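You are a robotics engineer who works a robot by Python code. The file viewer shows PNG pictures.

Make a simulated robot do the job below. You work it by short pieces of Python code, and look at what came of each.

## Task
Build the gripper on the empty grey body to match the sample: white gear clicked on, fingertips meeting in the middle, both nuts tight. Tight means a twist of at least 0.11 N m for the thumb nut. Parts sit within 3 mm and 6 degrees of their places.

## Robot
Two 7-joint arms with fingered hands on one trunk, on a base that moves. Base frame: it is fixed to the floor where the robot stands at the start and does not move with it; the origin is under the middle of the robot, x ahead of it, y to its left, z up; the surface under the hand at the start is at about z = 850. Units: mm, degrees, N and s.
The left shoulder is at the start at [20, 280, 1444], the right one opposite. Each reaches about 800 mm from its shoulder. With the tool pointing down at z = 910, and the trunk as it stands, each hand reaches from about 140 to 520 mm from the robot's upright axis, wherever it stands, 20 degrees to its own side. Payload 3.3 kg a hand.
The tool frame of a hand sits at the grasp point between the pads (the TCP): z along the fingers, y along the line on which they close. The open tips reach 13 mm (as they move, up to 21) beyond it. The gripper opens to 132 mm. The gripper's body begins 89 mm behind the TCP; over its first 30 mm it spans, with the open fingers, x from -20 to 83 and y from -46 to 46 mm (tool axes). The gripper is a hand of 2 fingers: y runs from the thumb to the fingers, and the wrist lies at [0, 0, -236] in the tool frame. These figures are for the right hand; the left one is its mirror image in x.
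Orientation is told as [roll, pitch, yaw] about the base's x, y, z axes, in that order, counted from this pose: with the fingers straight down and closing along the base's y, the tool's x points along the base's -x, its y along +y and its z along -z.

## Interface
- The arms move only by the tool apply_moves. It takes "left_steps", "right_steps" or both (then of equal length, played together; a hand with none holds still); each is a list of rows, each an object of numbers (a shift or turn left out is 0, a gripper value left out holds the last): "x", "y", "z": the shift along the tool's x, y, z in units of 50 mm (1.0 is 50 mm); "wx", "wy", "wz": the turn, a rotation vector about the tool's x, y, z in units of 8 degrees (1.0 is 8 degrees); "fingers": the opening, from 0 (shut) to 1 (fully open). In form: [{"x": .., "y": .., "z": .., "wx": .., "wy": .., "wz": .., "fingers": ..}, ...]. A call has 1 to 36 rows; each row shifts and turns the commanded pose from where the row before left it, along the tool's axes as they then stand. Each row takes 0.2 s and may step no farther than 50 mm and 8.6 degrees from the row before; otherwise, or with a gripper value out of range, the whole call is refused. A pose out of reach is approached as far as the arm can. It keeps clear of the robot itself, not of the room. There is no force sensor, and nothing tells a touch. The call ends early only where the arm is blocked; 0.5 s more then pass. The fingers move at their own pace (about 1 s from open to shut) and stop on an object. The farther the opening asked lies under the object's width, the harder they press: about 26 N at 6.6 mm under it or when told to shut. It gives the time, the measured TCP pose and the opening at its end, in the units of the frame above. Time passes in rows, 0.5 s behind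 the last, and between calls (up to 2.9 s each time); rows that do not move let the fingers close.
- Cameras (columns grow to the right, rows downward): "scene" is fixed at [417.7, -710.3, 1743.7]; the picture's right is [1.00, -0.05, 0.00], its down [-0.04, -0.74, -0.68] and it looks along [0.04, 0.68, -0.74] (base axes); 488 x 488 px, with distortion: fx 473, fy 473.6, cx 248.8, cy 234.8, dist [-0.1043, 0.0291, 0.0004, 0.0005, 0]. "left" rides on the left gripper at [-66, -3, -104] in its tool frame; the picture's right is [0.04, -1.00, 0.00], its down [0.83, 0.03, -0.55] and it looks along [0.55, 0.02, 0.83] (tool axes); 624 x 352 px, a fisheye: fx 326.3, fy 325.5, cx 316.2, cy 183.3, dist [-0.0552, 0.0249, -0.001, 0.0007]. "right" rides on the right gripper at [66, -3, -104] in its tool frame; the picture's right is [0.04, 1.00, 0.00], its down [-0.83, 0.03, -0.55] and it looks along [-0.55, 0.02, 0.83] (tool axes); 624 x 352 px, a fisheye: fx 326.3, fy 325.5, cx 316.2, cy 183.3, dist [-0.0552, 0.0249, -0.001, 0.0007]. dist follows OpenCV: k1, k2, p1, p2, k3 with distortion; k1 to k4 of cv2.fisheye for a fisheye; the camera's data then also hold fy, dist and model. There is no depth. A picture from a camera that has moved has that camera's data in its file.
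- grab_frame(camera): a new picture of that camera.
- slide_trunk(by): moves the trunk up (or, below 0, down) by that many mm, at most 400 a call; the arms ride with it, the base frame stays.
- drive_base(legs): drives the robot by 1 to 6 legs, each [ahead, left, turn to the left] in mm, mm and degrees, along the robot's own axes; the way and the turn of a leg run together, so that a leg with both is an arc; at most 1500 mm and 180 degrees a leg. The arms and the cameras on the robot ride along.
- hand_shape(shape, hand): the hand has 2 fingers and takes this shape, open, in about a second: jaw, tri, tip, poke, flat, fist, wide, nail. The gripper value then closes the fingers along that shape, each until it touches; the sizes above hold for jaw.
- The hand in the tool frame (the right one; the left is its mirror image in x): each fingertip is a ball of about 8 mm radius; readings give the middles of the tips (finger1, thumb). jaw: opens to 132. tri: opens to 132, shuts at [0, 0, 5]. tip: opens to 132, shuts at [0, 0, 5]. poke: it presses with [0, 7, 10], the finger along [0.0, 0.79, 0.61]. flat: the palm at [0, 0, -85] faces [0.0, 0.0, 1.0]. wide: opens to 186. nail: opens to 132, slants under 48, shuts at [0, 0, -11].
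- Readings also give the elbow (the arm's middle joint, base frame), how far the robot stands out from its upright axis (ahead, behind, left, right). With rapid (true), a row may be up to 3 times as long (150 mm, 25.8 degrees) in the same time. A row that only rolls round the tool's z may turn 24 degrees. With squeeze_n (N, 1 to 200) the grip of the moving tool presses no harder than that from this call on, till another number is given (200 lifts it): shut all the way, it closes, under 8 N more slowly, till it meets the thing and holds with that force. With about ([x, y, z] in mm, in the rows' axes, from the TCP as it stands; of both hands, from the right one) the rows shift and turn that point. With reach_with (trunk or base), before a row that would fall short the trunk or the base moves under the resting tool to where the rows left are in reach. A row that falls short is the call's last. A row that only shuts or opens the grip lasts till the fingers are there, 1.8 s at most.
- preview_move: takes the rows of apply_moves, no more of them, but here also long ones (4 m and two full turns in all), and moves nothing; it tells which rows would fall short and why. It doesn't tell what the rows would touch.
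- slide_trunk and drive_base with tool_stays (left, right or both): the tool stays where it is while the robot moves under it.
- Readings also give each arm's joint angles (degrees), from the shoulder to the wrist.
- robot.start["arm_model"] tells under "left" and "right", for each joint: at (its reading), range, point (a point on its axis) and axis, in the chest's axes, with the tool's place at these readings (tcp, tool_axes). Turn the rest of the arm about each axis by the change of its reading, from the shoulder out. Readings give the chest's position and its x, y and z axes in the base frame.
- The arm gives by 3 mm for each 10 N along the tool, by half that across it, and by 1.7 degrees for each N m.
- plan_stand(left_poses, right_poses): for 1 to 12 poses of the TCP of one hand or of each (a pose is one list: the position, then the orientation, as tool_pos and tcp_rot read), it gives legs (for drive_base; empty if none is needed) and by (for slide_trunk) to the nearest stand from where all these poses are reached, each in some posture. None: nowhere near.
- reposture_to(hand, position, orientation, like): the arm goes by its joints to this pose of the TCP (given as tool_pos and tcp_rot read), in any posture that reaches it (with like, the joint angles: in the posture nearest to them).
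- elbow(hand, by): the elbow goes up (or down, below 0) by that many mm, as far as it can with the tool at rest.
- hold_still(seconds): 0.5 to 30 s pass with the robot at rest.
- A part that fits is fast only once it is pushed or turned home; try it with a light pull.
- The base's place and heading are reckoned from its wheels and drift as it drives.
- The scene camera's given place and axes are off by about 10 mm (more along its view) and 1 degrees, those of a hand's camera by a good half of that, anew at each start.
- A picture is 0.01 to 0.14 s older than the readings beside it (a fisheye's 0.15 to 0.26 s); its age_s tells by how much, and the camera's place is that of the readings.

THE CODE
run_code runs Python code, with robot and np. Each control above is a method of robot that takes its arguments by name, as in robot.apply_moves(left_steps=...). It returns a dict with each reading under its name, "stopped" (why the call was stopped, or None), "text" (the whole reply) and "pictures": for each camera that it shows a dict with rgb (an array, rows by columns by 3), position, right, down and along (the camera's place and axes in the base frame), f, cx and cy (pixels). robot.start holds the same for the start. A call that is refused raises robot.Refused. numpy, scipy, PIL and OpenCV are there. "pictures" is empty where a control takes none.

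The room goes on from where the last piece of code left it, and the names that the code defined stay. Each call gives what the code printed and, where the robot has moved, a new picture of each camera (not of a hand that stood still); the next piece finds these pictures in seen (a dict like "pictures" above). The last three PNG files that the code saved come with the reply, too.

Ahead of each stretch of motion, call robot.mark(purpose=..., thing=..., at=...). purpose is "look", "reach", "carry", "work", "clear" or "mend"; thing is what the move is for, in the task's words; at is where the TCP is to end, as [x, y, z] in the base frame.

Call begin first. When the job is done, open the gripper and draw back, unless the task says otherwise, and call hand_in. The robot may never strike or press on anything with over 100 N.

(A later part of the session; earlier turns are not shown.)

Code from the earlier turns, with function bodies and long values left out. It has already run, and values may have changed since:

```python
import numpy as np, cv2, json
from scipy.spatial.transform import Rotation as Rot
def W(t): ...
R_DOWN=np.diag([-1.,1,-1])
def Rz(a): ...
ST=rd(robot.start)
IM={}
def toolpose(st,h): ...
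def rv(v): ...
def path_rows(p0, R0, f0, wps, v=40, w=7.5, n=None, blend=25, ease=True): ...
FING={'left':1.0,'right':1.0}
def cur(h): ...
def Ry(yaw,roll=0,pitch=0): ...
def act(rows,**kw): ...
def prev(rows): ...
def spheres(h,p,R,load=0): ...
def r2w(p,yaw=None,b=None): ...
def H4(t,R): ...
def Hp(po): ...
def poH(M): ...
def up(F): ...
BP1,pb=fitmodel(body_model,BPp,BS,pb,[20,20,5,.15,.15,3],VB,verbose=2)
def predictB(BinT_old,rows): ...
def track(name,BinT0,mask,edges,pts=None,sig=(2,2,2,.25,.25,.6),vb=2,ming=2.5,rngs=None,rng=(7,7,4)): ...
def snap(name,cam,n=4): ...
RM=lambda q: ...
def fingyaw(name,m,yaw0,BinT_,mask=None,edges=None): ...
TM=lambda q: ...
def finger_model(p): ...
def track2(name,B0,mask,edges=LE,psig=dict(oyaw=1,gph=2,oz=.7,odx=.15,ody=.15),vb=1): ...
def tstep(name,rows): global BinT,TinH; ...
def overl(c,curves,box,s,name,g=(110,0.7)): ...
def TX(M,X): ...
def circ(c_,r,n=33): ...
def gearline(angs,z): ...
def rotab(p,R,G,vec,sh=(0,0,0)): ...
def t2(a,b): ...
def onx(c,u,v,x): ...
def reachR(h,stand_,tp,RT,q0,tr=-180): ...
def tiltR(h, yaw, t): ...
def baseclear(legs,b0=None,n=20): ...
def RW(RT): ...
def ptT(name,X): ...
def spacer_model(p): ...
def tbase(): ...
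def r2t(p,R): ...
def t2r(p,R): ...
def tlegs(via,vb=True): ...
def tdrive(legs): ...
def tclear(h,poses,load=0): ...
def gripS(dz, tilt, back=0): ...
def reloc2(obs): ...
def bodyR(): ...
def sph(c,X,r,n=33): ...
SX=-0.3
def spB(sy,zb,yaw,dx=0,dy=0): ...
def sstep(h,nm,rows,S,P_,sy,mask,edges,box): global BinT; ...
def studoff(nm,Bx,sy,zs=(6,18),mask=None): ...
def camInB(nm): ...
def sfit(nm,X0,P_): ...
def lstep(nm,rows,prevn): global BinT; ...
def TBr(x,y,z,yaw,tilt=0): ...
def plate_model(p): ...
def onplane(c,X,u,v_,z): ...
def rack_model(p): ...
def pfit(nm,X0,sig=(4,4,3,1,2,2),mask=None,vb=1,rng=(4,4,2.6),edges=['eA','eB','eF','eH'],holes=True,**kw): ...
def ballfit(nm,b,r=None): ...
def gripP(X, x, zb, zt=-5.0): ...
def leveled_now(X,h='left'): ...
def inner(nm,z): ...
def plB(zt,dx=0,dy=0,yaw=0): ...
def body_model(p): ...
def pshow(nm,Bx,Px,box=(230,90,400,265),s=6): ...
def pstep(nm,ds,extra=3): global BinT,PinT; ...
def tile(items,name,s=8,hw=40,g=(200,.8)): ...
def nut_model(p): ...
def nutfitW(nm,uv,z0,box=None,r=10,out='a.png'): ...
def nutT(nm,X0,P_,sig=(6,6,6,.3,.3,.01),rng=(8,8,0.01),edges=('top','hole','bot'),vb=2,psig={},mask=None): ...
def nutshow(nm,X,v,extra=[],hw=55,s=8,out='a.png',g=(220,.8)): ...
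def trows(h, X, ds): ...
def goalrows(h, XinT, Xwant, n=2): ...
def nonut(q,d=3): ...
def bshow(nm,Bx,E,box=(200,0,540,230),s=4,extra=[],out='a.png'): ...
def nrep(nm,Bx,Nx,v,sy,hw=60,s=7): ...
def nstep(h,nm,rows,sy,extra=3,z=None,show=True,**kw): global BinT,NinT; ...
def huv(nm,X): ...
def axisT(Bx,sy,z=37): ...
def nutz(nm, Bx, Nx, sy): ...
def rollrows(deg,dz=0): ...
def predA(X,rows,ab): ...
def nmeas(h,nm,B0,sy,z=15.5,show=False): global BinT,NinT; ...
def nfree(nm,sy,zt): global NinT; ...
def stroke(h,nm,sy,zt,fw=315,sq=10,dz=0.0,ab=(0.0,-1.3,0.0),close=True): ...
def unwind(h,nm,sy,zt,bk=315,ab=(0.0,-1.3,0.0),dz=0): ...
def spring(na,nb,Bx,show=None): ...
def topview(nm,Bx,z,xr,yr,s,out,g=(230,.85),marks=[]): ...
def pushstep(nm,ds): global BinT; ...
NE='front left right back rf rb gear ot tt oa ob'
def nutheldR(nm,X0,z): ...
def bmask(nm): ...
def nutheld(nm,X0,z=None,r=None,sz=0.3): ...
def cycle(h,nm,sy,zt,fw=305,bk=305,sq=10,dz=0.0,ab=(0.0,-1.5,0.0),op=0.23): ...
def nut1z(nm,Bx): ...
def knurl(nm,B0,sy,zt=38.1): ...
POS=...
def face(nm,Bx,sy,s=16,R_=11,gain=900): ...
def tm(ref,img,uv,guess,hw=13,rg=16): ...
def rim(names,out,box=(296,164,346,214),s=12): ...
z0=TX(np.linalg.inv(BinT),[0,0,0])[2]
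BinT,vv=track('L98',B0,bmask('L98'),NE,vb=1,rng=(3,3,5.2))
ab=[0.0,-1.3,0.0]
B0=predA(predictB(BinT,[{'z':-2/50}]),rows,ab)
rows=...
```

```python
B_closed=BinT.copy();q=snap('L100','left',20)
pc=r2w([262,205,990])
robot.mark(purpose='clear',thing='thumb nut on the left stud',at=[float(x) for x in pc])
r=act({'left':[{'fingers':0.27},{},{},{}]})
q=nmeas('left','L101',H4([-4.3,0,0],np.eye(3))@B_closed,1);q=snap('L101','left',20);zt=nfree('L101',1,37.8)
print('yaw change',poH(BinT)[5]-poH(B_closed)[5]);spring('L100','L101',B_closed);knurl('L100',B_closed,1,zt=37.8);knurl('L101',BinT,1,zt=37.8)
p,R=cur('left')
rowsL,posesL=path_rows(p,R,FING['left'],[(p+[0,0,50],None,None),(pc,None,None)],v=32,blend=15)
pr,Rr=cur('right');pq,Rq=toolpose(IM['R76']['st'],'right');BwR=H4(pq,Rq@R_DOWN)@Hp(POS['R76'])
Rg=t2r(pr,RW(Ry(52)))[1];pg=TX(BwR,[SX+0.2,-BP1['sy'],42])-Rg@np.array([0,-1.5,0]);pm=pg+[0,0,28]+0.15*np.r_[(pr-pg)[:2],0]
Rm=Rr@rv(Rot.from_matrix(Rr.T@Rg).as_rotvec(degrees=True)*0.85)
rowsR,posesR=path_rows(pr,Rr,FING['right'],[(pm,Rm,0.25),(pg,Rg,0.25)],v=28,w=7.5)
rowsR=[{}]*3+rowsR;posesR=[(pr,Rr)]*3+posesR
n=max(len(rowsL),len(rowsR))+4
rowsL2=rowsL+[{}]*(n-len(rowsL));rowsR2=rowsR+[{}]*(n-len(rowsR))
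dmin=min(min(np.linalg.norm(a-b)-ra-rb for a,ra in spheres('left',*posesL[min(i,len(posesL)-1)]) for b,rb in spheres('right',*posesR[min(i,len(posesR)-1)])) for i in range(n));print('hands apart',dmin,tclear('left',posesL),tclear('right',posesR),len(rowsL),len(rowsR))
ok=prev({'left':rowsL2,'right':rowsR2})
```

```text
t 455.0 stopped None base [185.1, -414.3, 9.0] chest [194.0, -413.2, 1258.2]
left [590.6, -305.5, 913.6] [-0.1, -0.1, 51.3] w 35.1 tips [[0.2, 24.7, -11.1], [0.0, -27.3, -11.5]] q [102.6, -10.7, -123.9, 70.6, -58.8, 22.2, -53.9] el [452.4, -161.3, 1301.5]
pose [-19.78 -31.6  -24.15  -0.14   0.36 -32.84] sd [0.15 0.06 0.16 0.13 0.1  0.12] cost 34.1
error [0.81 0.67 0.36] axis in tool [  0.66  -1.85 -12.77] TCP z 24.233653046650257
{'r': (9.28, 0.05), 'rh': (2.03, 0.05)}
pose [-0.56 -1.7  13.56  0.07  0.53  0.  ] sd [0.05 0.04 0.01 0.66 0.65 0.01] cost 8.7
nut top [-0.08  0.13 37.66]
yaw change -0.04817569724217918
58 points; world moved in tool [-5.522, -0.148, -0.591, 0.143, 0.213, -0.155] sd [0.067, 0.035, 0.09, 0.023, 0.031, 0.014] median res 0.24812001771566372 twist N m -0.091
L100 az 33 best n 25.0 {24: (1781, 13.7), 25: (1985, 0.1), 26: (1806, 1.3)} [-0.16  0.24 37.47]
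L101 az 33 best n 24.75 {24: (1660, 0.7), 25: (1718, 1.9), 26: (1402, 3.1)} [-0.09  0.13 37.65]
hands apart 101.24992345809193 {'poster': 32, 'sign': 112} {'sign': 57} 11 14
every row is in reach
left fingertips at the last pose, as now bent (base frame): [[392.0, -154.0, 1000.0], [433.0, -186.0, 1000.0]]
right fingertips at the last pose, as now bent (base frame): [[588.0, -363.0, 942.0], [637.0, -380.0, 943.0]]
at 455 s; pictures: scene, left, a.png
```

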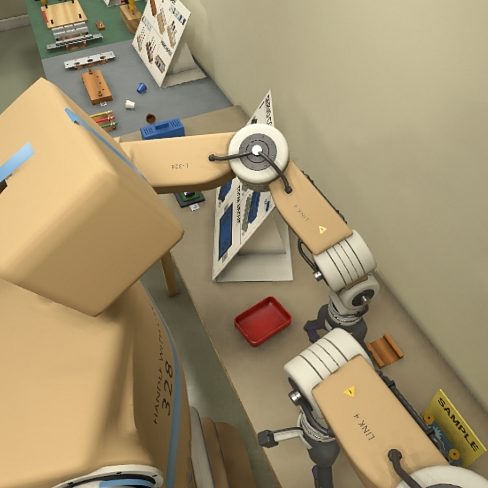

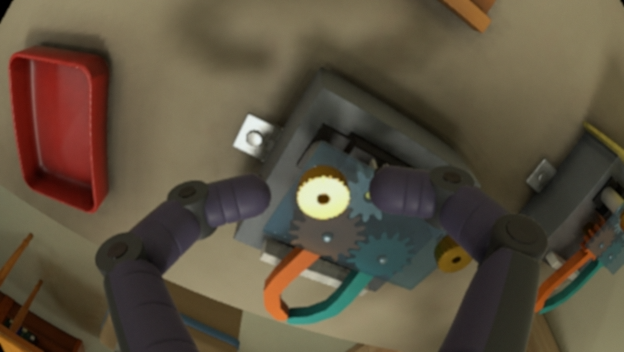

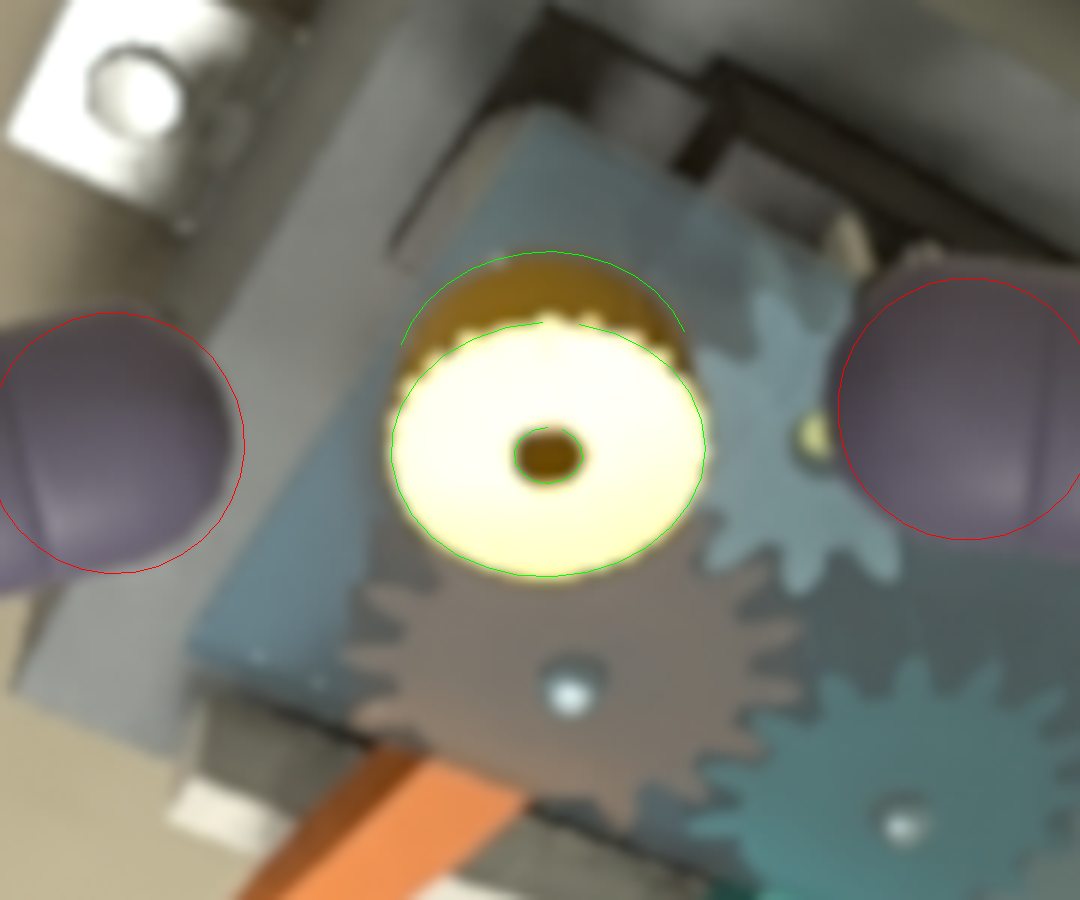

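```python
pc=r2w([255,185,990])
rowsL,posesL=path_rows(p,R,FING['left'],[(p+[0,0,50],None,None),(pc,None,None)],v=32,blend=15)
n=max(len(rowsL),len(rowsR))+4
rowsL2=rowsL+[{}]*(n-len(rowsL));rowsR2=rowsR+[{}]*(n-len(rowsR))
dmin=min(min(np.linalg.norm(a-b)-ra-rb for a,ra in spheres('left',*posesL[min(i,len(posesL)-1)]) for b,rb in spheres('right',*posesR[min(i,len(posesR)-1)])) for i in range(n));print('hands apart',dmin,tclear('left',posesL),[np.round(x[0]-p) for x in posesL[:3]])
ok=prev({'left':rowsL2,'right':rowsR2})
if ok and dmin>50:
    robot.mark(purpose='reach',thing='thumb nut on the right stud',at=[float(x) for x in pg-[0,0,18]])
    r=act({'left':rowsL2,'right':rowsR2})
    p,R=cur('right');B0=np.linalg.inv(H4(p,R@R_DOWN))@BwR
    q=snap('R86','right',10);BinT,vv=track('R86',B0,bmask('R86'),NE,vb=2,rng=(6,6,4))
    print('axis',axisT(BinT,-1),'TCP z',TX(np.linalg.inv(BinT),[0,0,0]))
    bshow('R86',BinT,NE,box=(0,0,624,352),s=2.2,out='b.png');knurl('R86',BinT,-1,zt=38.1)
```

```text
hands apart 100.89339135838847 {'poster': 51, 'sign': 112} [array([ 0.,  0., 13.]), array([-0.,  0., 39.]), array([-17.,  11.,  53.])]
every row is in reach
left fingertips at the last pose, as now bent (base frame): [[389.0, -174.0, 1000.0], [429.0, -207.0, 1001.0]]
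right fingertips at the last pose, as now bent (base frame): [[588.0, -363.0, 942.0], [637.0, -380.0, 943.0]]
t 459.4 stopped None base [185.2, -414.3, 9.0] chest [194.3, -411.9, 1255.8]
left [408.7, -190.8, 989.3] [-0.1, 0.0, 51.3] w 35.2 tips [[0.2, 24.7, -11.1], [0.0, -27.3, -11.5]] q [119.6, 22.3, -112.6, 139.5, -63.0, 9.0, -23.8] el [397.2, -5.8, 1385.8]
right [612.1, -372.1, 929.2] [0.4, 0.1, 70.6] w 34.8 tips [[0.6, 24.6, -10.9], [0.5, -25.0, -12.7]] q [105.8, -15.3, -128.1, 65.3, -55.8, 30.0, 23.6] el [506.8, -544.9, 1308.1]
R86 [-0. -0.  0.  0. -0. -0.] {'front': (7, -0.09), 'left': (2, -0.1), 'right': (9, 0.09), 'back': (3, 0.11), 'rf': (6, 0.06), 'rb': (7, 0.31), 'gear': (0, None), 'ot': (14, -0.39), 'tt': (50, 0.01), 'oa': (8, -0.17), 'ob': (6, -0.12)}
pose [ 26.34  17.33 -39.47  -0.34  -0.39 -52.12] sd [0.08 0.08 0.15 0.11 0.11 0.07] cost 29.5
axis [ 1.67 -3.76  2.26] TCP z [ -2.23 -31.66  39.3 ]
R86 az -129 best n 25.25 {24: (771, 10.4), 25: (938, 4.6), 26: (899, 13.1)} [ 0.31 -0.26 38.08]
at 459 s; pictures: scene, right, left, b.png
```

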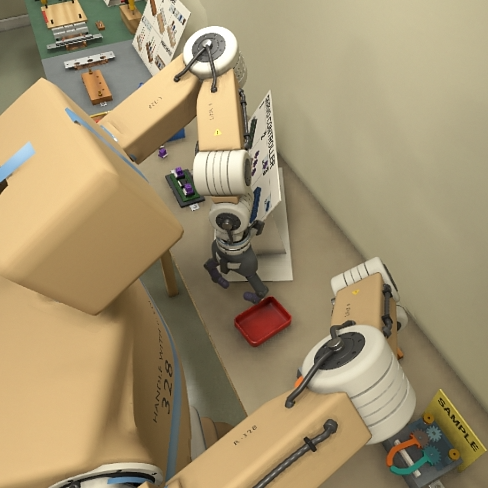

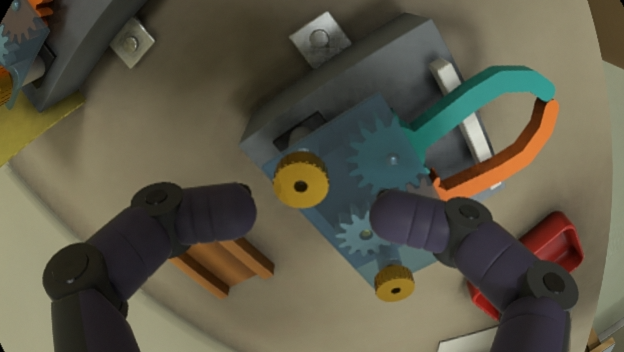

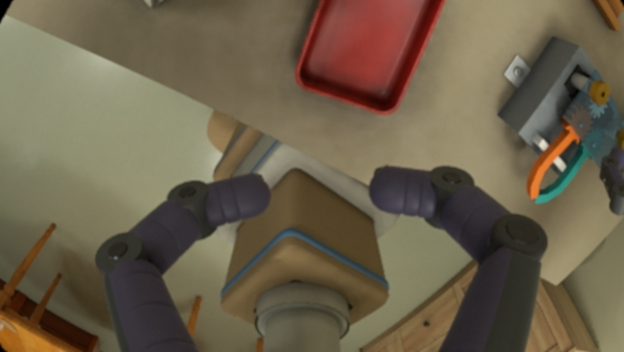

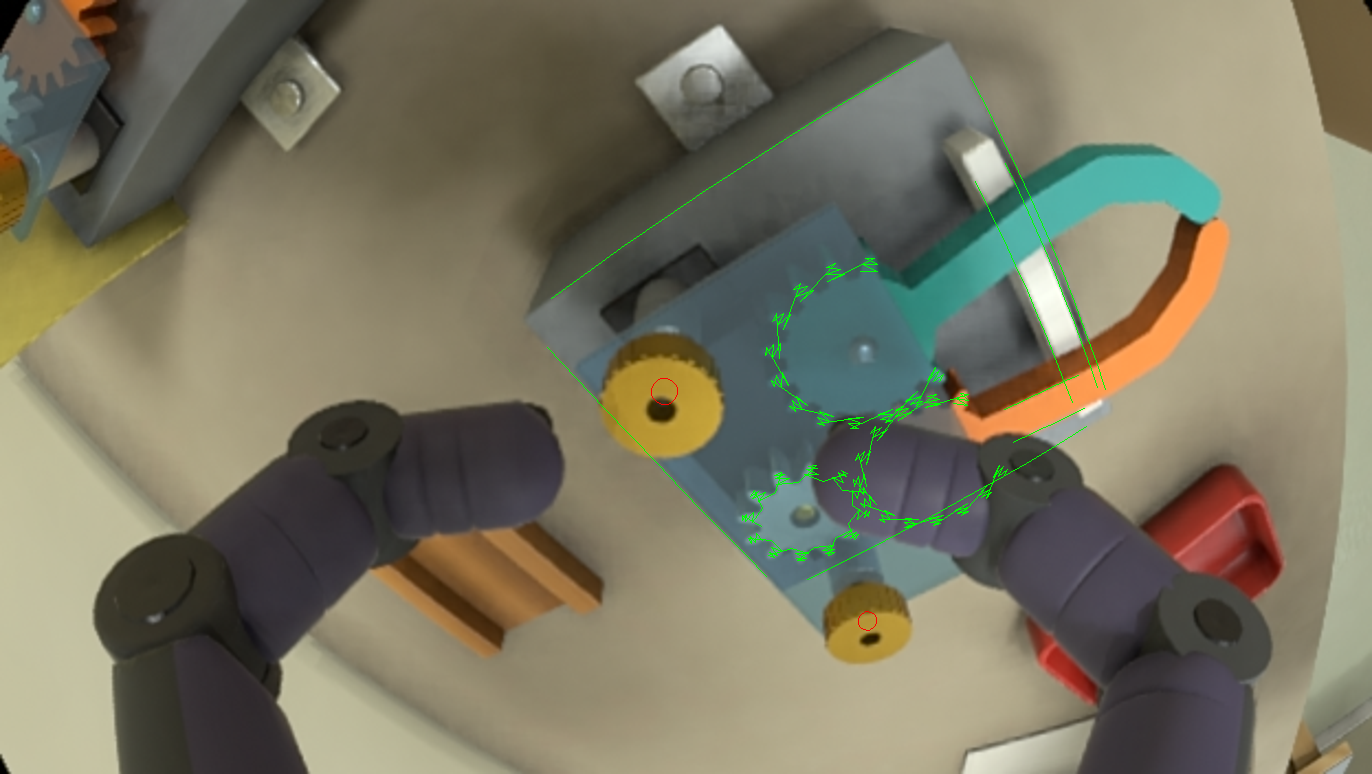

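```python
print(axisT(BinT,-1,24))
print(BinT)
```

```text
[ 1.67 -3.88 15.26]
[[  0.61   0.79   0.    26.34]
 [ -0.79   0.61   0.01  17.33]
 [  0.01  -0.01   1.   -39.47]
 [  0.     0.     0.     1.  ]]
at 459 s; pictures: none, as the robot has not moved
```

```python
robot.mark(purpose='reach',thing='right thumb nut',at=[612,-372,914])
a=axisT(BinT,-1,24)
d=np.array([a[0],a[1]+1.5,a[2]-2.0])
rows=[{'x':float(d[0]*w/50),'y':float(d[1]*w/50),'z':float(d[2]*w/50)} for w in(0.3,0.45,0.25)]
B0=predictB(BinT,rows)
r=act({'right':rows+[{}]*3})
q=nmeas('right','R87',B0,-1)
knurl('R87',BinT,-1)
```

```text
t 460.7 stopped None base [185.2, -414.3, 9.0] chest [194.2, -411.7, 1255.4]
right [614.7, -374.5, 916.9] [0.4, 0.1, 70.6] w 34.8 tips [[0.6, 24.6, -10.9], [0.5, -25.0, -12.7]] q [102.9, -14.6, -126.6, 63.2, -58.1, 27.7, 20.6] el [506.3, -550.5, 1296.0]
pose [ 30.45  22.13 -26.89  -0.33  -0.67 -52.21] sd [0.08 0.06 0.1  0.11 0.09 0.06] cost 23.3
error [ 0.61 -3.42  0.67] axis in tool [ -2.3    1.23 -10.3 ] TCP z 26.686557469141256
R87 az -124 best n 25.0 {24: (929, 10.6), 25: (1030, 5.2), 26: (923, 0.2)} [ 0.3  -0.2  38.02]
at 461 s; pictures: scene, right
```

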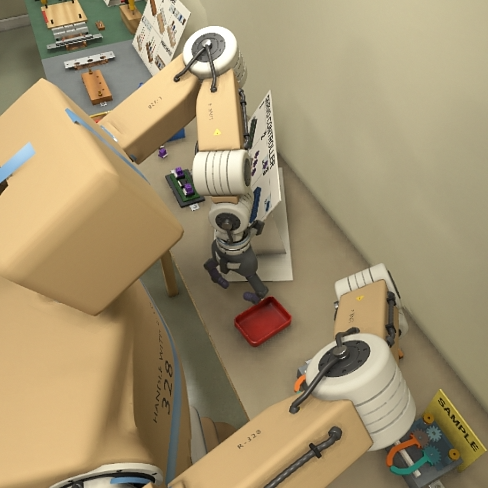

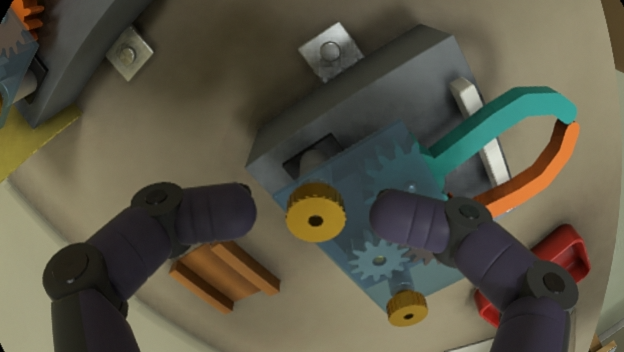

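```python
a=axisT(BinT,-1,24)
d=np.array([a[0],a[1]+1.5,a[2]])
rows=[{'x':float(d[0]*w/50),'y':float(d[1]*w/50),'z':float(d[2]*w/50)} for w in(0.5,0.5)]
B0=predictB(BinT,rows)
r=act({'right':rows+[{}]*2})
q=nmeas('right','R88',B0,-1)
knurl('R88',BinT,-1)
```

```text
t 461.6 stopped None base [185.2, -414.3, 9.0] chest [194.2, -411.7, 1255.4]
right [612.2, -372.3, 915.5] [0.4, 0.0, 70.8] w 34.8 tips [[0.6, 24.6, -10.9], [0.5, -25.0, -12.7]] q [102.6, -15.2, -126.6, 62.7, -58.1, 27.7, 20.8] el [507.9, -545.6, 1295.8]
pose [ 28.07  18.92 -25.45  -0.32  -0.65 -52.23] sd [0.07 0.06 0.09 0.1  0.08 0.05] cost 17.1
error [-0.46  0.43  1.26] axis in tool [  0.09  -1.98 -11.74] TCP z 25.28049045278318
R88 az -127 best n 25.0 {24: (1005, 10.3), 25: (1126, 4.9), 26: (1040, 13.7)} [ 0.34 -0.26 38.  ]
at 462 s; pictures: scene, right
```

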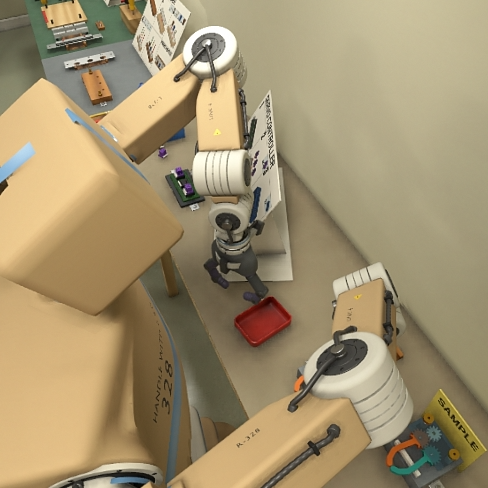

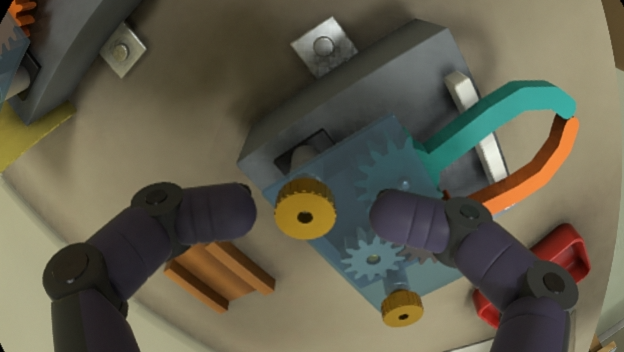

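```python
robot.mark(purpose='work',thing='right thumb nut',at=[612,-372,914])
rows=[{'z':1.2/50,'y':-0.4/50},{'fingers':0.0},{},{}]
B0=predictB(BinT,rows)
r=act({'right':rows},squeeze_n=20)
q=nmeas('right','R89',B0,-1)
knurl('R89',BinT,-1)
```

```text
t 463.8 stopped None base [185.2, -414.3, 9.0] chest [194.5, -411.7, 1255.4]
right [614.2, -371.2, 913.9] [0.4, 0.0, 70.8] w 11.2 tips [[-0.2, 11.7, -11.8], [0.2, -15.8, -12.5]] q [102.3, -15.3, -126.8, 62.5, -58.0, 27.6, 20.6] el [506.7, -543.2, 1293.3]
pose [ 28.11  19.74 -23.09  -0.31  -0.59 -52.23] sd [0.08 0.06 0.1  0.11 0.08 0.06] cost 22.7
error [ 0.27 -0.28 -1.16] axis in tool [  0.03  -1.19 -14.1 ] TCP z 22.91547001907402
R89 az -127 best n 25.5 {24: (623, 9.9), 25: (779, 4.5), 26: (775, 13.4)} [ 0.29 -0.22 37.94]
at 464 s; pictures: scene, right
```

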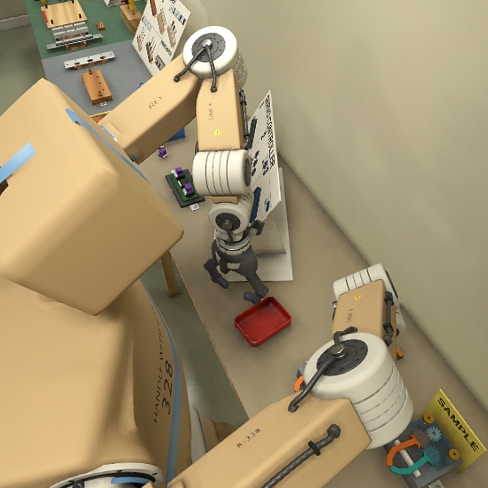

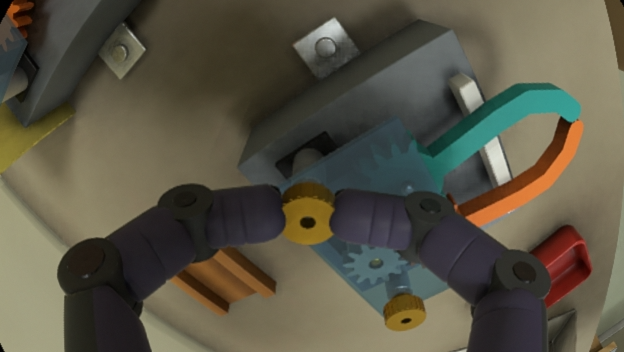

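```python
ab=[0,-1.5,0]
rows=[{'wz':float(x/8)} for x in(5,12,16.75,16.75,12,5)]
B0=predA(BinT,rows,ab)
r=act({'right':rows+[{}]*4},about=ab)
q=nmeas('right','R90',B0,-1)
knurl('R90',BinT,-1)
```

```text
t 465.9 stopped None base [185.2, -414.3, 9.0] chest [193.9, -412.3, 1255.3]
right [614.4, -371.0, 914.8] [0.0, 0.2, 3.6] w 10.9 tips [[0.0, 12.3, -11.2], [0.2, -15.8, -12.5]] q [96.0, -14.5, -114.0, 54.5, -71.9, 18.6, 76.5] el [510.6, -543.5, 1269.5]
pose [ -8.82  32.52 -24.03  -0.16  -0.62  14.85] sd [0.05 0.04 0.07 0.09 0.1  0.04] cost 81.8
error [0.24 0.15 1.03] axis in tool [  0.48  -1.65 -13.07] TCP z 23.929656440798848
R90 az 166 best n 25.25 {24: (618, 6.9), 25: (725, 13.0), 26: (665, 4.9)} [ 0.02  0.06 38.11]
at 466 s; pictures: scene, right
```

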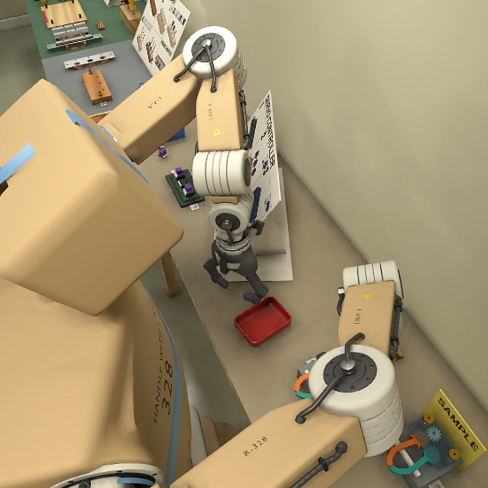

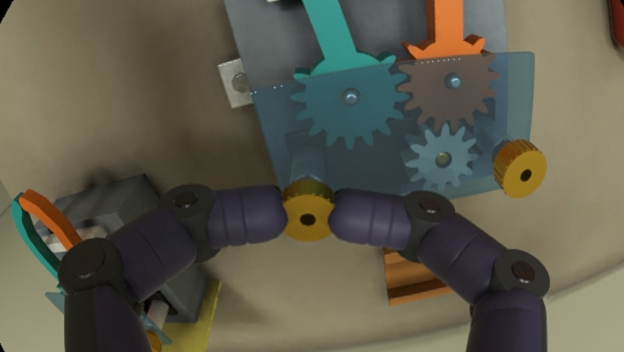

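```python
rows=[{'fingers':0.0}]+[{'wz':float(x/8)} for x in(4,9,11.5,9,4)]
B0=predA(BinT,rows,ab)
r=act({'right':rows+[{}]*4},about=ab,squeeze_n=200)
q=nmeas('right','R91',B0,-1)
knurl('R91',BinT,-1)
```

```text
t 468.0 stopped None base [185.2, -414.3, 9.0] chest [192.9, -411.7, 1257.1]
right [613.5, -369.9, 913.8] [0.0, 0.1, -33.9] w 10.0 tips [[0.3, 10.6, -12.3], [-1.1, -15.2, -12.6]] q [93.9, -14.5, -111.1, 52.0, -74.2, 15.7, 111.4] el [511.2, -544.2, 1262.6]
pose [-25.87  19.86 -23.54   0.24  -0.26  52.37] sd [0.06 0.03 0.07 0.14 0.11 0.05] cost 82.8
error [-1.08  1.78 -0.24] axis in tool [ -1.9   -2.14 -13.31] TCP z 23.675462042651066
R91 az 127 best n 25.5 {24: (557, 14.1), 25: (671, 4.1), 26: (680, 8.7)} [ 0.18  0.13 38.05]
at 468 s; pictures: scene, right
```

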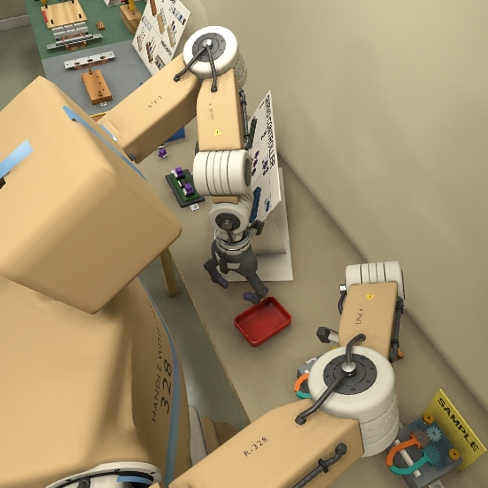

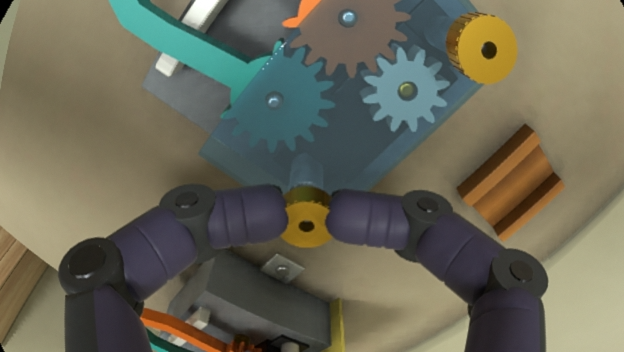

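```python
from PIL import Image
ims=[]
for nm in('R88','R89','R90','R91'):
    a_=np.asarray(IM[nm]['rgb'])[165:260,260:355]
    ims.append(cv2.resize(np.clip(a_*1.3,0,255).astype(np.uint8),None,fx=5,fy=5,interpolation=cv2.INTER_CUBIC))
Image.fromarray(np.vstack([np.hstack(ims[:2]),np.hstack(ims[2:])])).save('a.png')
```

```text
at 468 s; pictures: a.png
```

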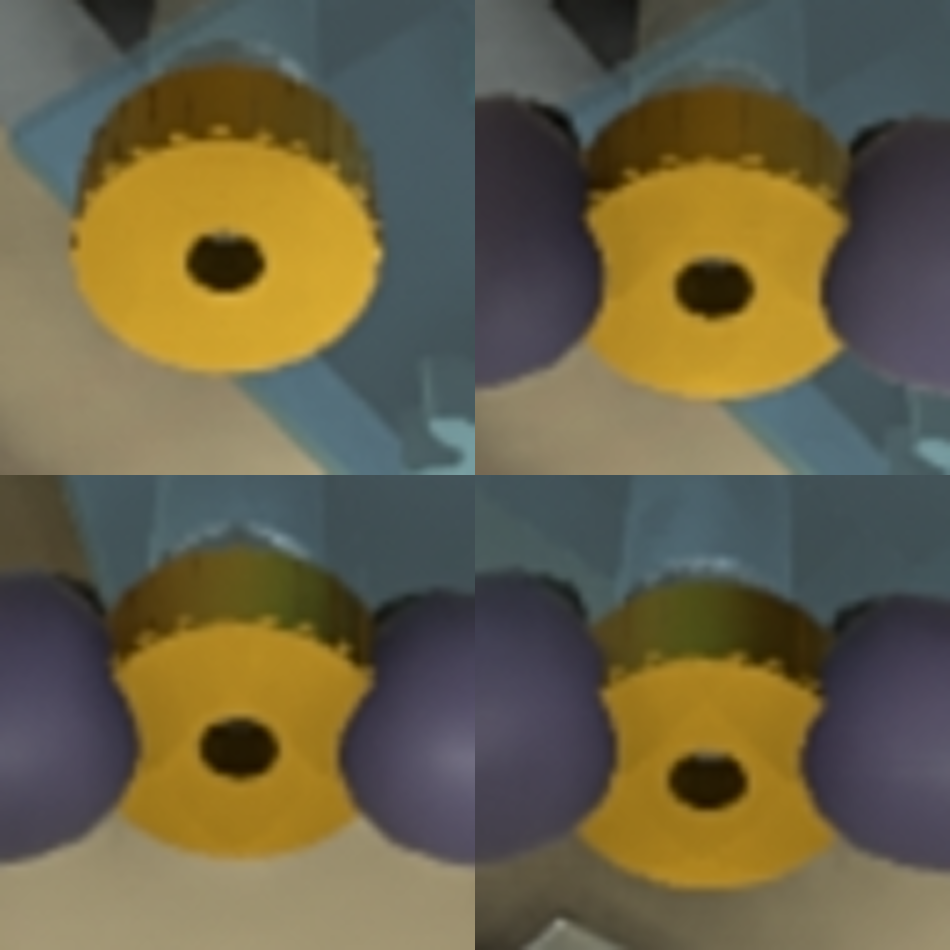

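```python
ab=[-0.8,-1.8,0]
rows=[{'wz':float(x/8)} for x in(4,7.25,7.25,4)]
B0=predA(BinT,rows,ab)
r=act({'right':rows+[{}]*4},about=ab)
q=nmeas('right','R92',B0,-1)
knurl('R92',BinT,-1)
```

```text
t 469.7 stopped None base [185.1, -414.2, 9.0] chest [192.9, -410.5, 1256.7]
right [612.5, -365.5, 914.0] [-0.2, 0.1, -56.4] w 8.6 tips [[-0.2, 10.0, -12.1], [-0.7, -14.0, -13.5]] q [94.4, -15.2, -112.1, 51.7, -73.5, 17.1, 134.2] el [506.8, -543.0, 1266.6]
pose [-28.11   7.71 -23.63   0.33   0.05  74.97] sd [0.06 0.03 0.08 0.12 0.09 0.04] cost 79.6
error [-0.94  4.    0.13] axis in tool [ -6.09  -1.75 -13.16] TCP z 23.801644872744188
R92 az 105 best n 26.0 {24: (341, 0.6), 25: (352, 4.6), 26: (355, 8.3)} [ 0.    0.   38.09]
at 470 s; pictures: scene, right
```

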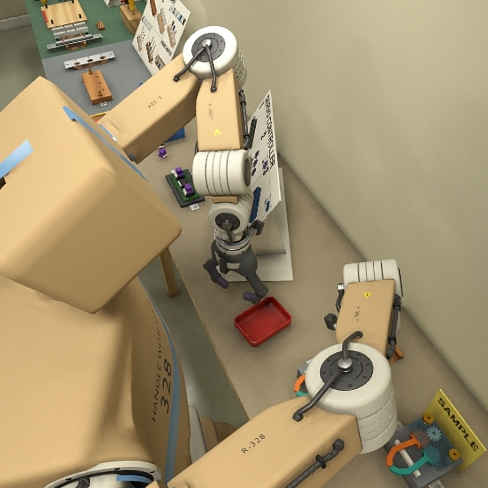

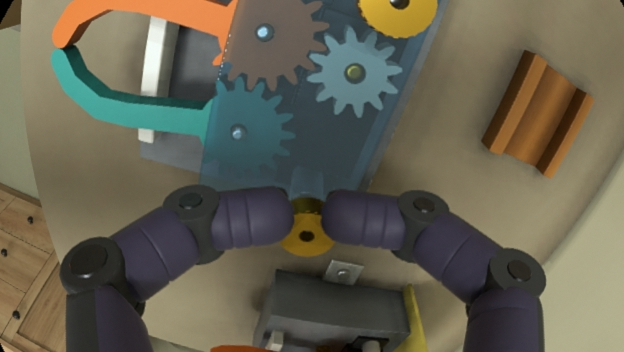

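```python
robot.mark(purpose='clear',thing='right thumb nut',at=[612,-370,965])
r=act({'right':[{'fingers':0.27},{},{}]})
B0=BinT.copy();B0[0,3]-=3
q=snap('R93','right',10)
BinT,vv=track('R93',B0,bmask('R93'),NE,vb=1,rng=(6,6,3))
print(axisT(BinT,-1),TX(np.linalg.inv(BinT),[0,0,0])[2])
knurl('R93',BinT,-1)
```

```text
t 471.5 stopped None base [185.2, -414.3, 9.0] chest [193.2, -410.5, 1257.2]
right [616.1, -370.8, 914.1] [-0.3, 0.0, -56.6] w 37.1 tips [[-0.1, 25.6, -10.7], [-0.2, -25.6, -12.0]] q [94.6, -15.0, -112.2, 51.5, -73.8, 17.2, 134.1] el [509.7, -543.4, 1262.7]
pose [-33.76   6.28 -24.12   0.32  -0.08  75.27] sd [0.05 0.03 0.08 0.11 0.09 0.05] cost 88.1
[ -0.47  -3.08 -12.68] 24.306947043251874
R93 az 104 best n 25.0 {24: (597, 14.5), 25: (676, 3.6), 26: (627, 7.4)} [ 0.08  0.02 38.14]
at 472 s; pictures: scene, right
```

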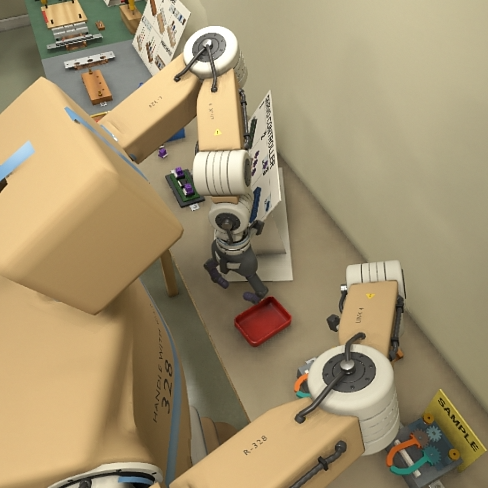

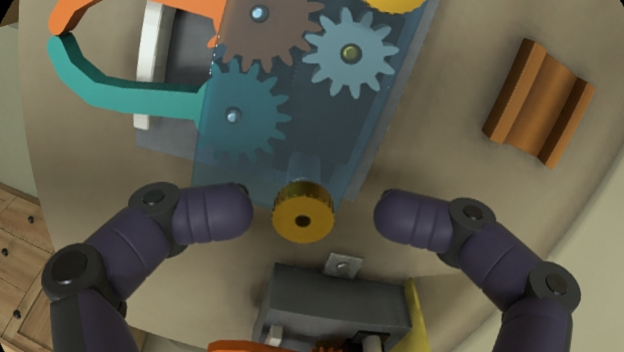

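```python
print(t2r(W([300,-650,985]),np.eye(3)))
p,R=cur('right')[:2]
print(p,R)
print('body',p+R@R_DOWN@BinT[:3,3])
```

```text
(array([ 501.43, -514.57,  985.  ]), array([[ 1.  ,  0.04,  0.  ],
       [-0.04,  1.  ,  0.  ],
       [ 0.  ,  0.  ,  1.  ]]))
[ 616.1 -370.8  914.1] [[-0.55  0.83 -0.  ]
 [ 0.83  0.55 -0.  ]
 [ 0.   -0.01 -1.  ]]
body [ 602.66 -339.23  889.95]
at 472 s; pictures: none, as the robot has not moved
```

```python
p,R=cur('right')[:2]
pf=np.array([505,-470,995.])
Rf=Rz(25)@R_DOWN
rows,poses=path_rows(p,R,0.27,[(p+[0,0,45],None,None),(pf,Rf,None)],v=30,w=7.5,blend=15)
print(len(rows),np.round(R_DOWN,2))
prev({'right':rows})
try: print(tclear('right',poses))
except Exception as e: print('tclear',e)
for P_,R_ in poses: print(np.round(P_,0),round(np.degrees(np.arctan2(-R_[1,0],-R_[0,0])),1))
```

```text
14 [[-1.  0.  0.]
 [ 0.  1.  0.]
 [ 0.  0. -1.]]
every row is in reach
right fingertips at the last pose, as now bent (base frame): [[493.0, -447.0, 1005.0], [515.0, -494.0, 1006.0]]
{'sign': 90}
[ 616. -371.  926.] -56.6
[ 616. -371.  950.] -56.6
[ 609. -377.  962.] -51.1
[ 599. -386.  965.] -43.7
[ 588. -396.  968.] -36.3
[ 578. -405.  971.] -28.9
[ 568. -414.  975.] -21.4
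[ 558. -423.  978.] -14.0
[ 548. -432.  981.] -6.6
[ 538. -441.  984.] 0.9
[ 528. -450.  988.] 8.3
[ 518. -459.  991.] 15.7
[ 509. -466.  994.] 22.0
[ 505. -470.  995.] 25.0
at 472 s; pictures: scene
```

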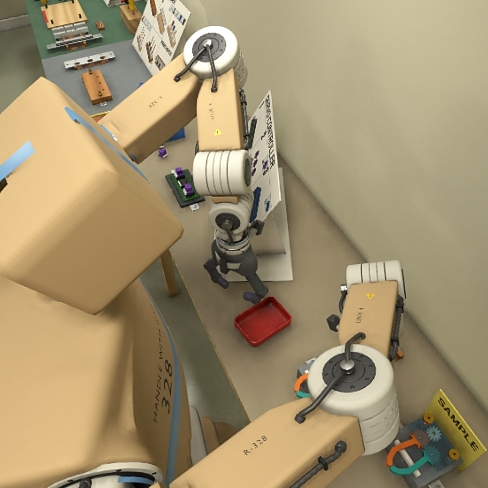

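```python
robot.mark(purpose='clear',thing='finished gripper',at=[505,-470,995])
r=act({'right':rows})
q=snap('R94','right',10)
a_=np.asarray(IM['R94']['rgb'])
Image.fromarray(cv2.resize(np.clip(a_*1.25,0,255).astype(np.uint8),None,fx=2.5,fy=2.5,interpolation=cv2.INTER_CUBIC)).save('a.png')
```

```text
t 474.8 stopped None base [185.2, -414.3, 9.0] chest [192.8, -412.5, 1262.8]
right [504.3, -470.4, 994.0] [0.4, -0.3, 24.6] w 37.1 tips [[-0.1, 25.6, -10.7], [-0.2, -25.6, -12.0]] q [115.2, 9.3, -110.0, 118.2, -64.5, 13.7, 92.3] el [526.4, -666.8, 1377.2]
at 475 s; pictures: scene, right, a.png
```

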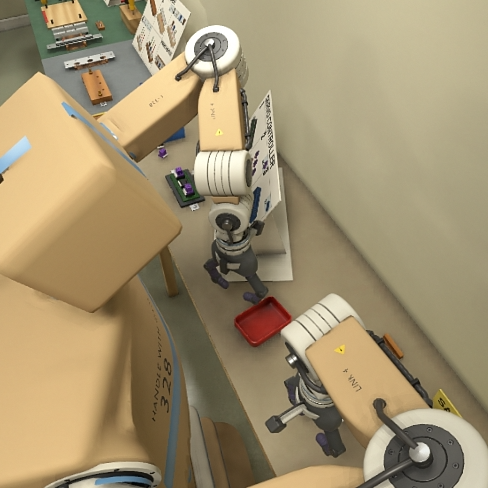

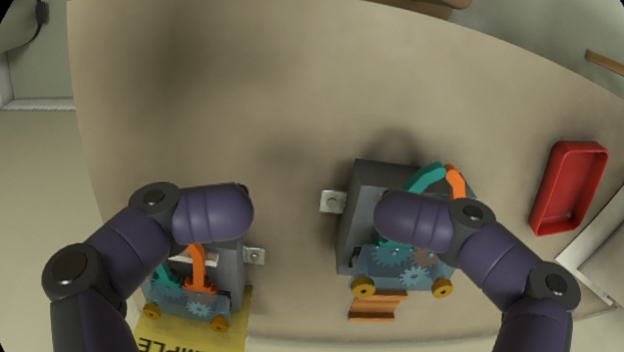

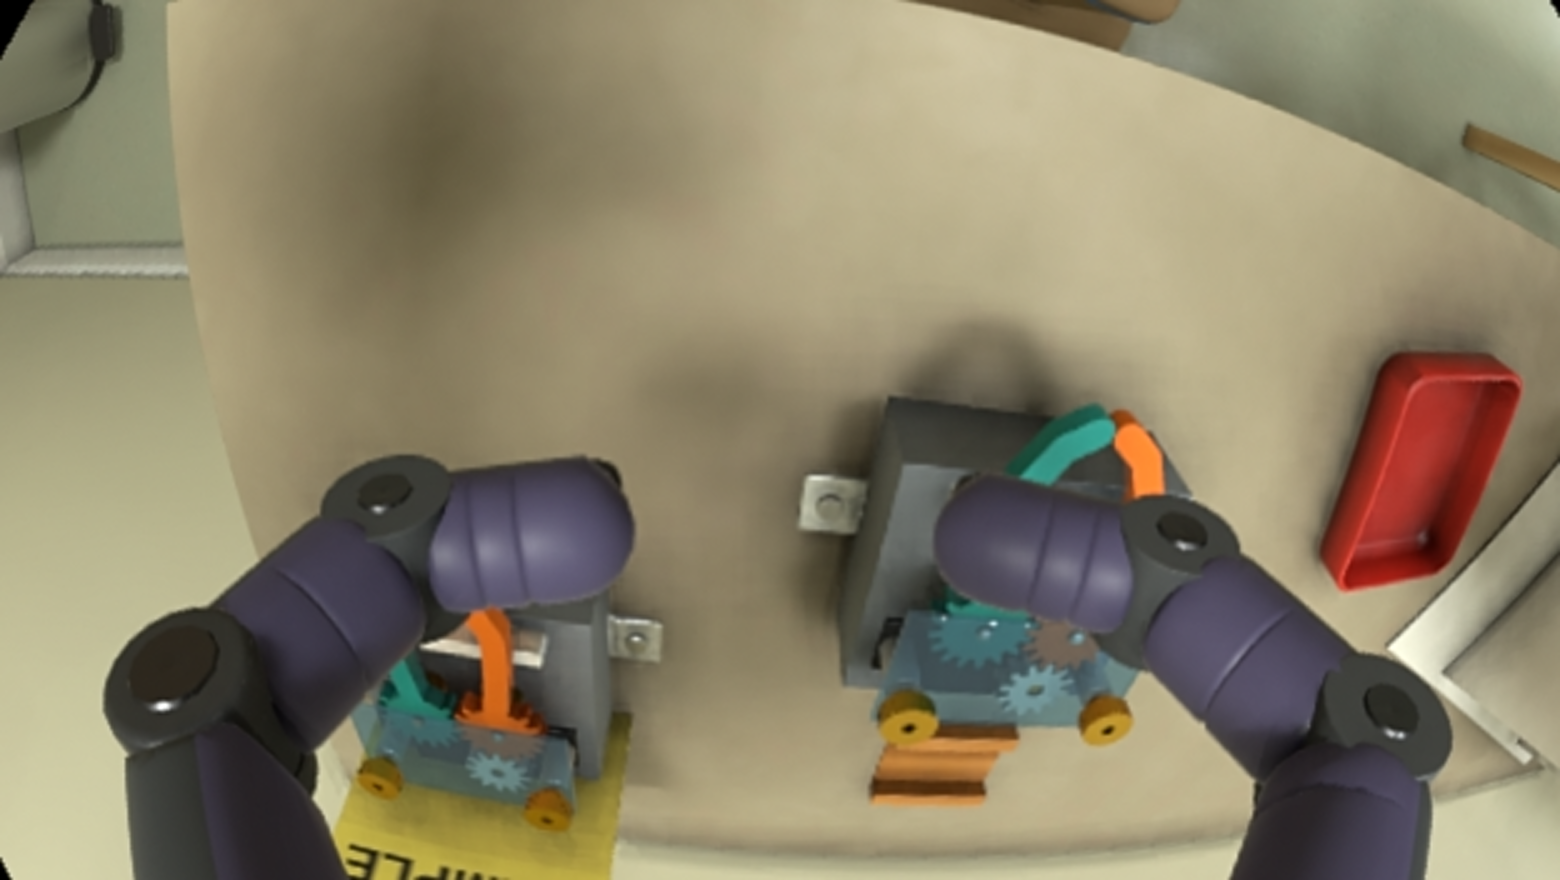

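```python
q=snap('L99','left',10)
a_=np.asarray(IM['L99']['rgb'])
Image.fromarray(cv2.resize(np.clip(a_*1.2,0,255).astype(np.uint8),None,fx=2,fy=2,interpolation=cv2.INTER_CUBIC)).save('a.png')
topview('R93',BinT,20.2,(-125,30),(-55,55),7,'b.png')
a_=np.asarray(IM['R94']['rgb'])[140:330,310:500]
Image.fromarray(cv2.resize(np.clip(a_*1.25,0,255).astype(np.uint8),None,fx=5,fy=5,interpolation=cv2.INTER_CUBIC)).save('c.png')
```

```text
at 475 s; pictures: a.png, b.png, c.png
```

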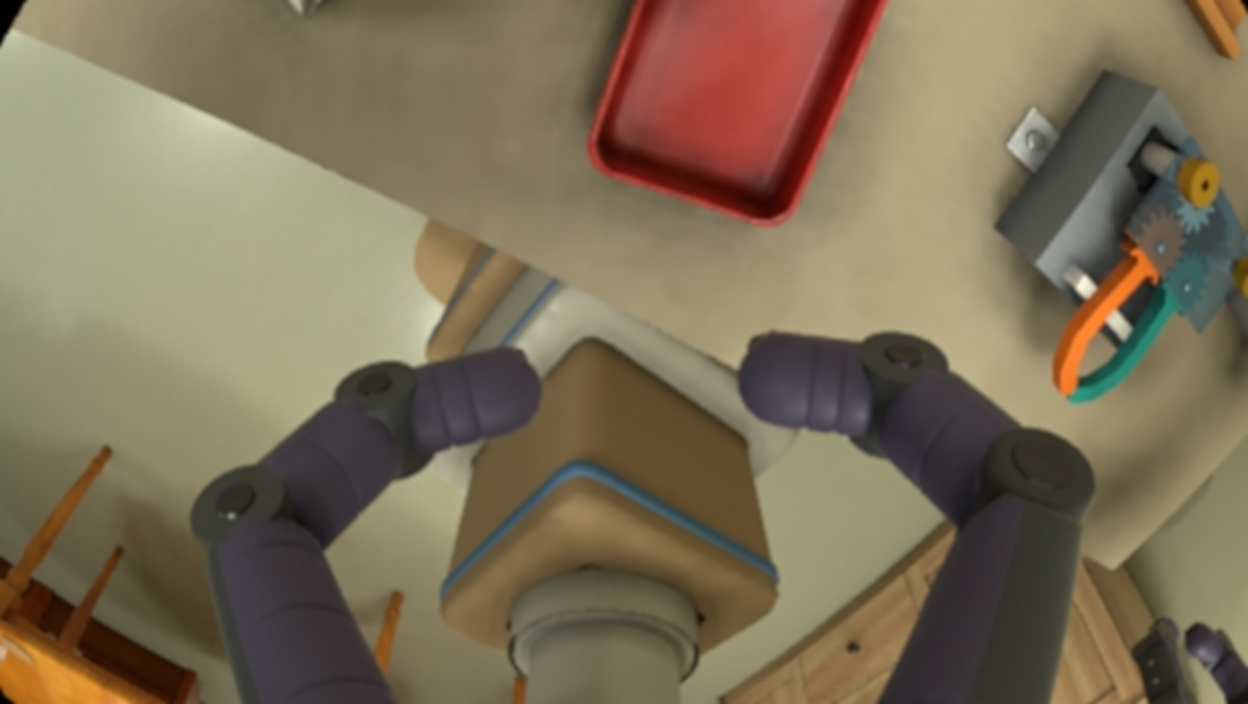

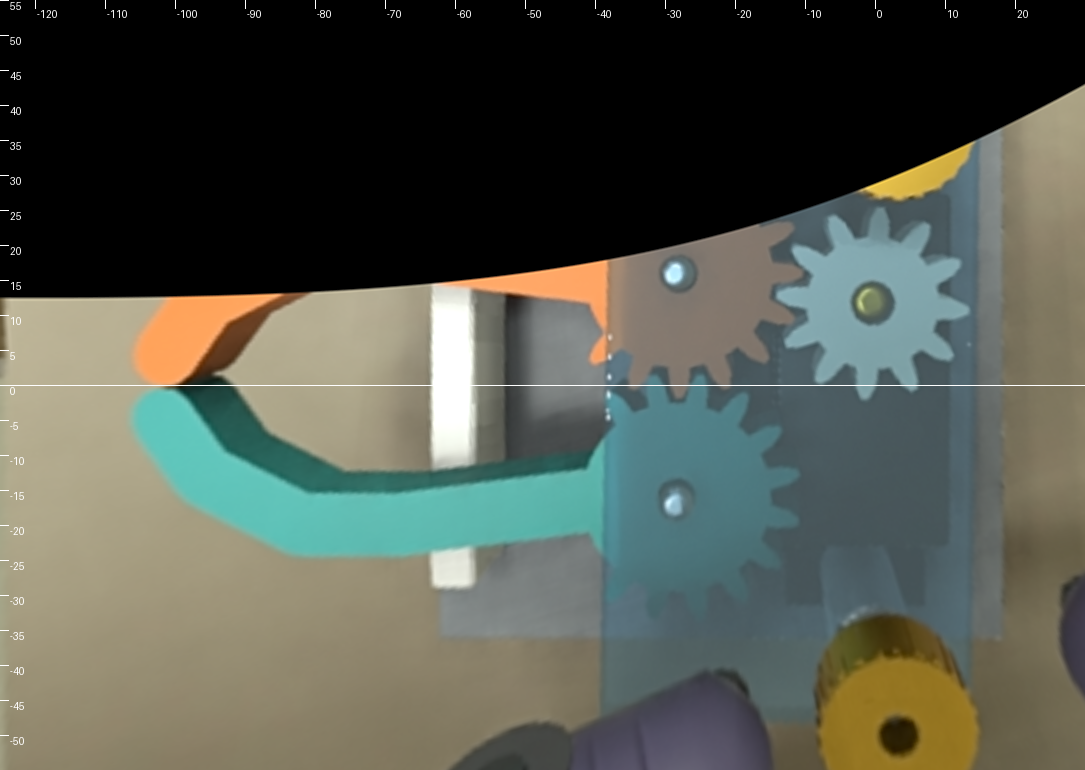

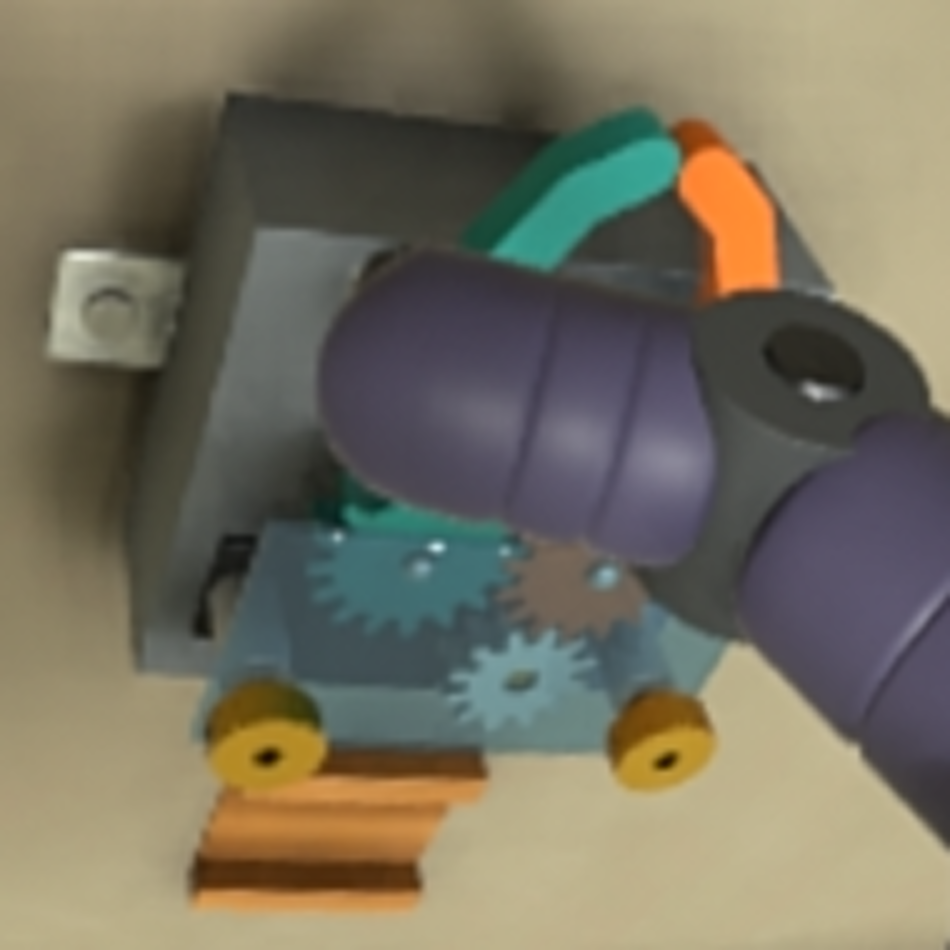

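Request:
hand_in()

```text
Handed in.
```

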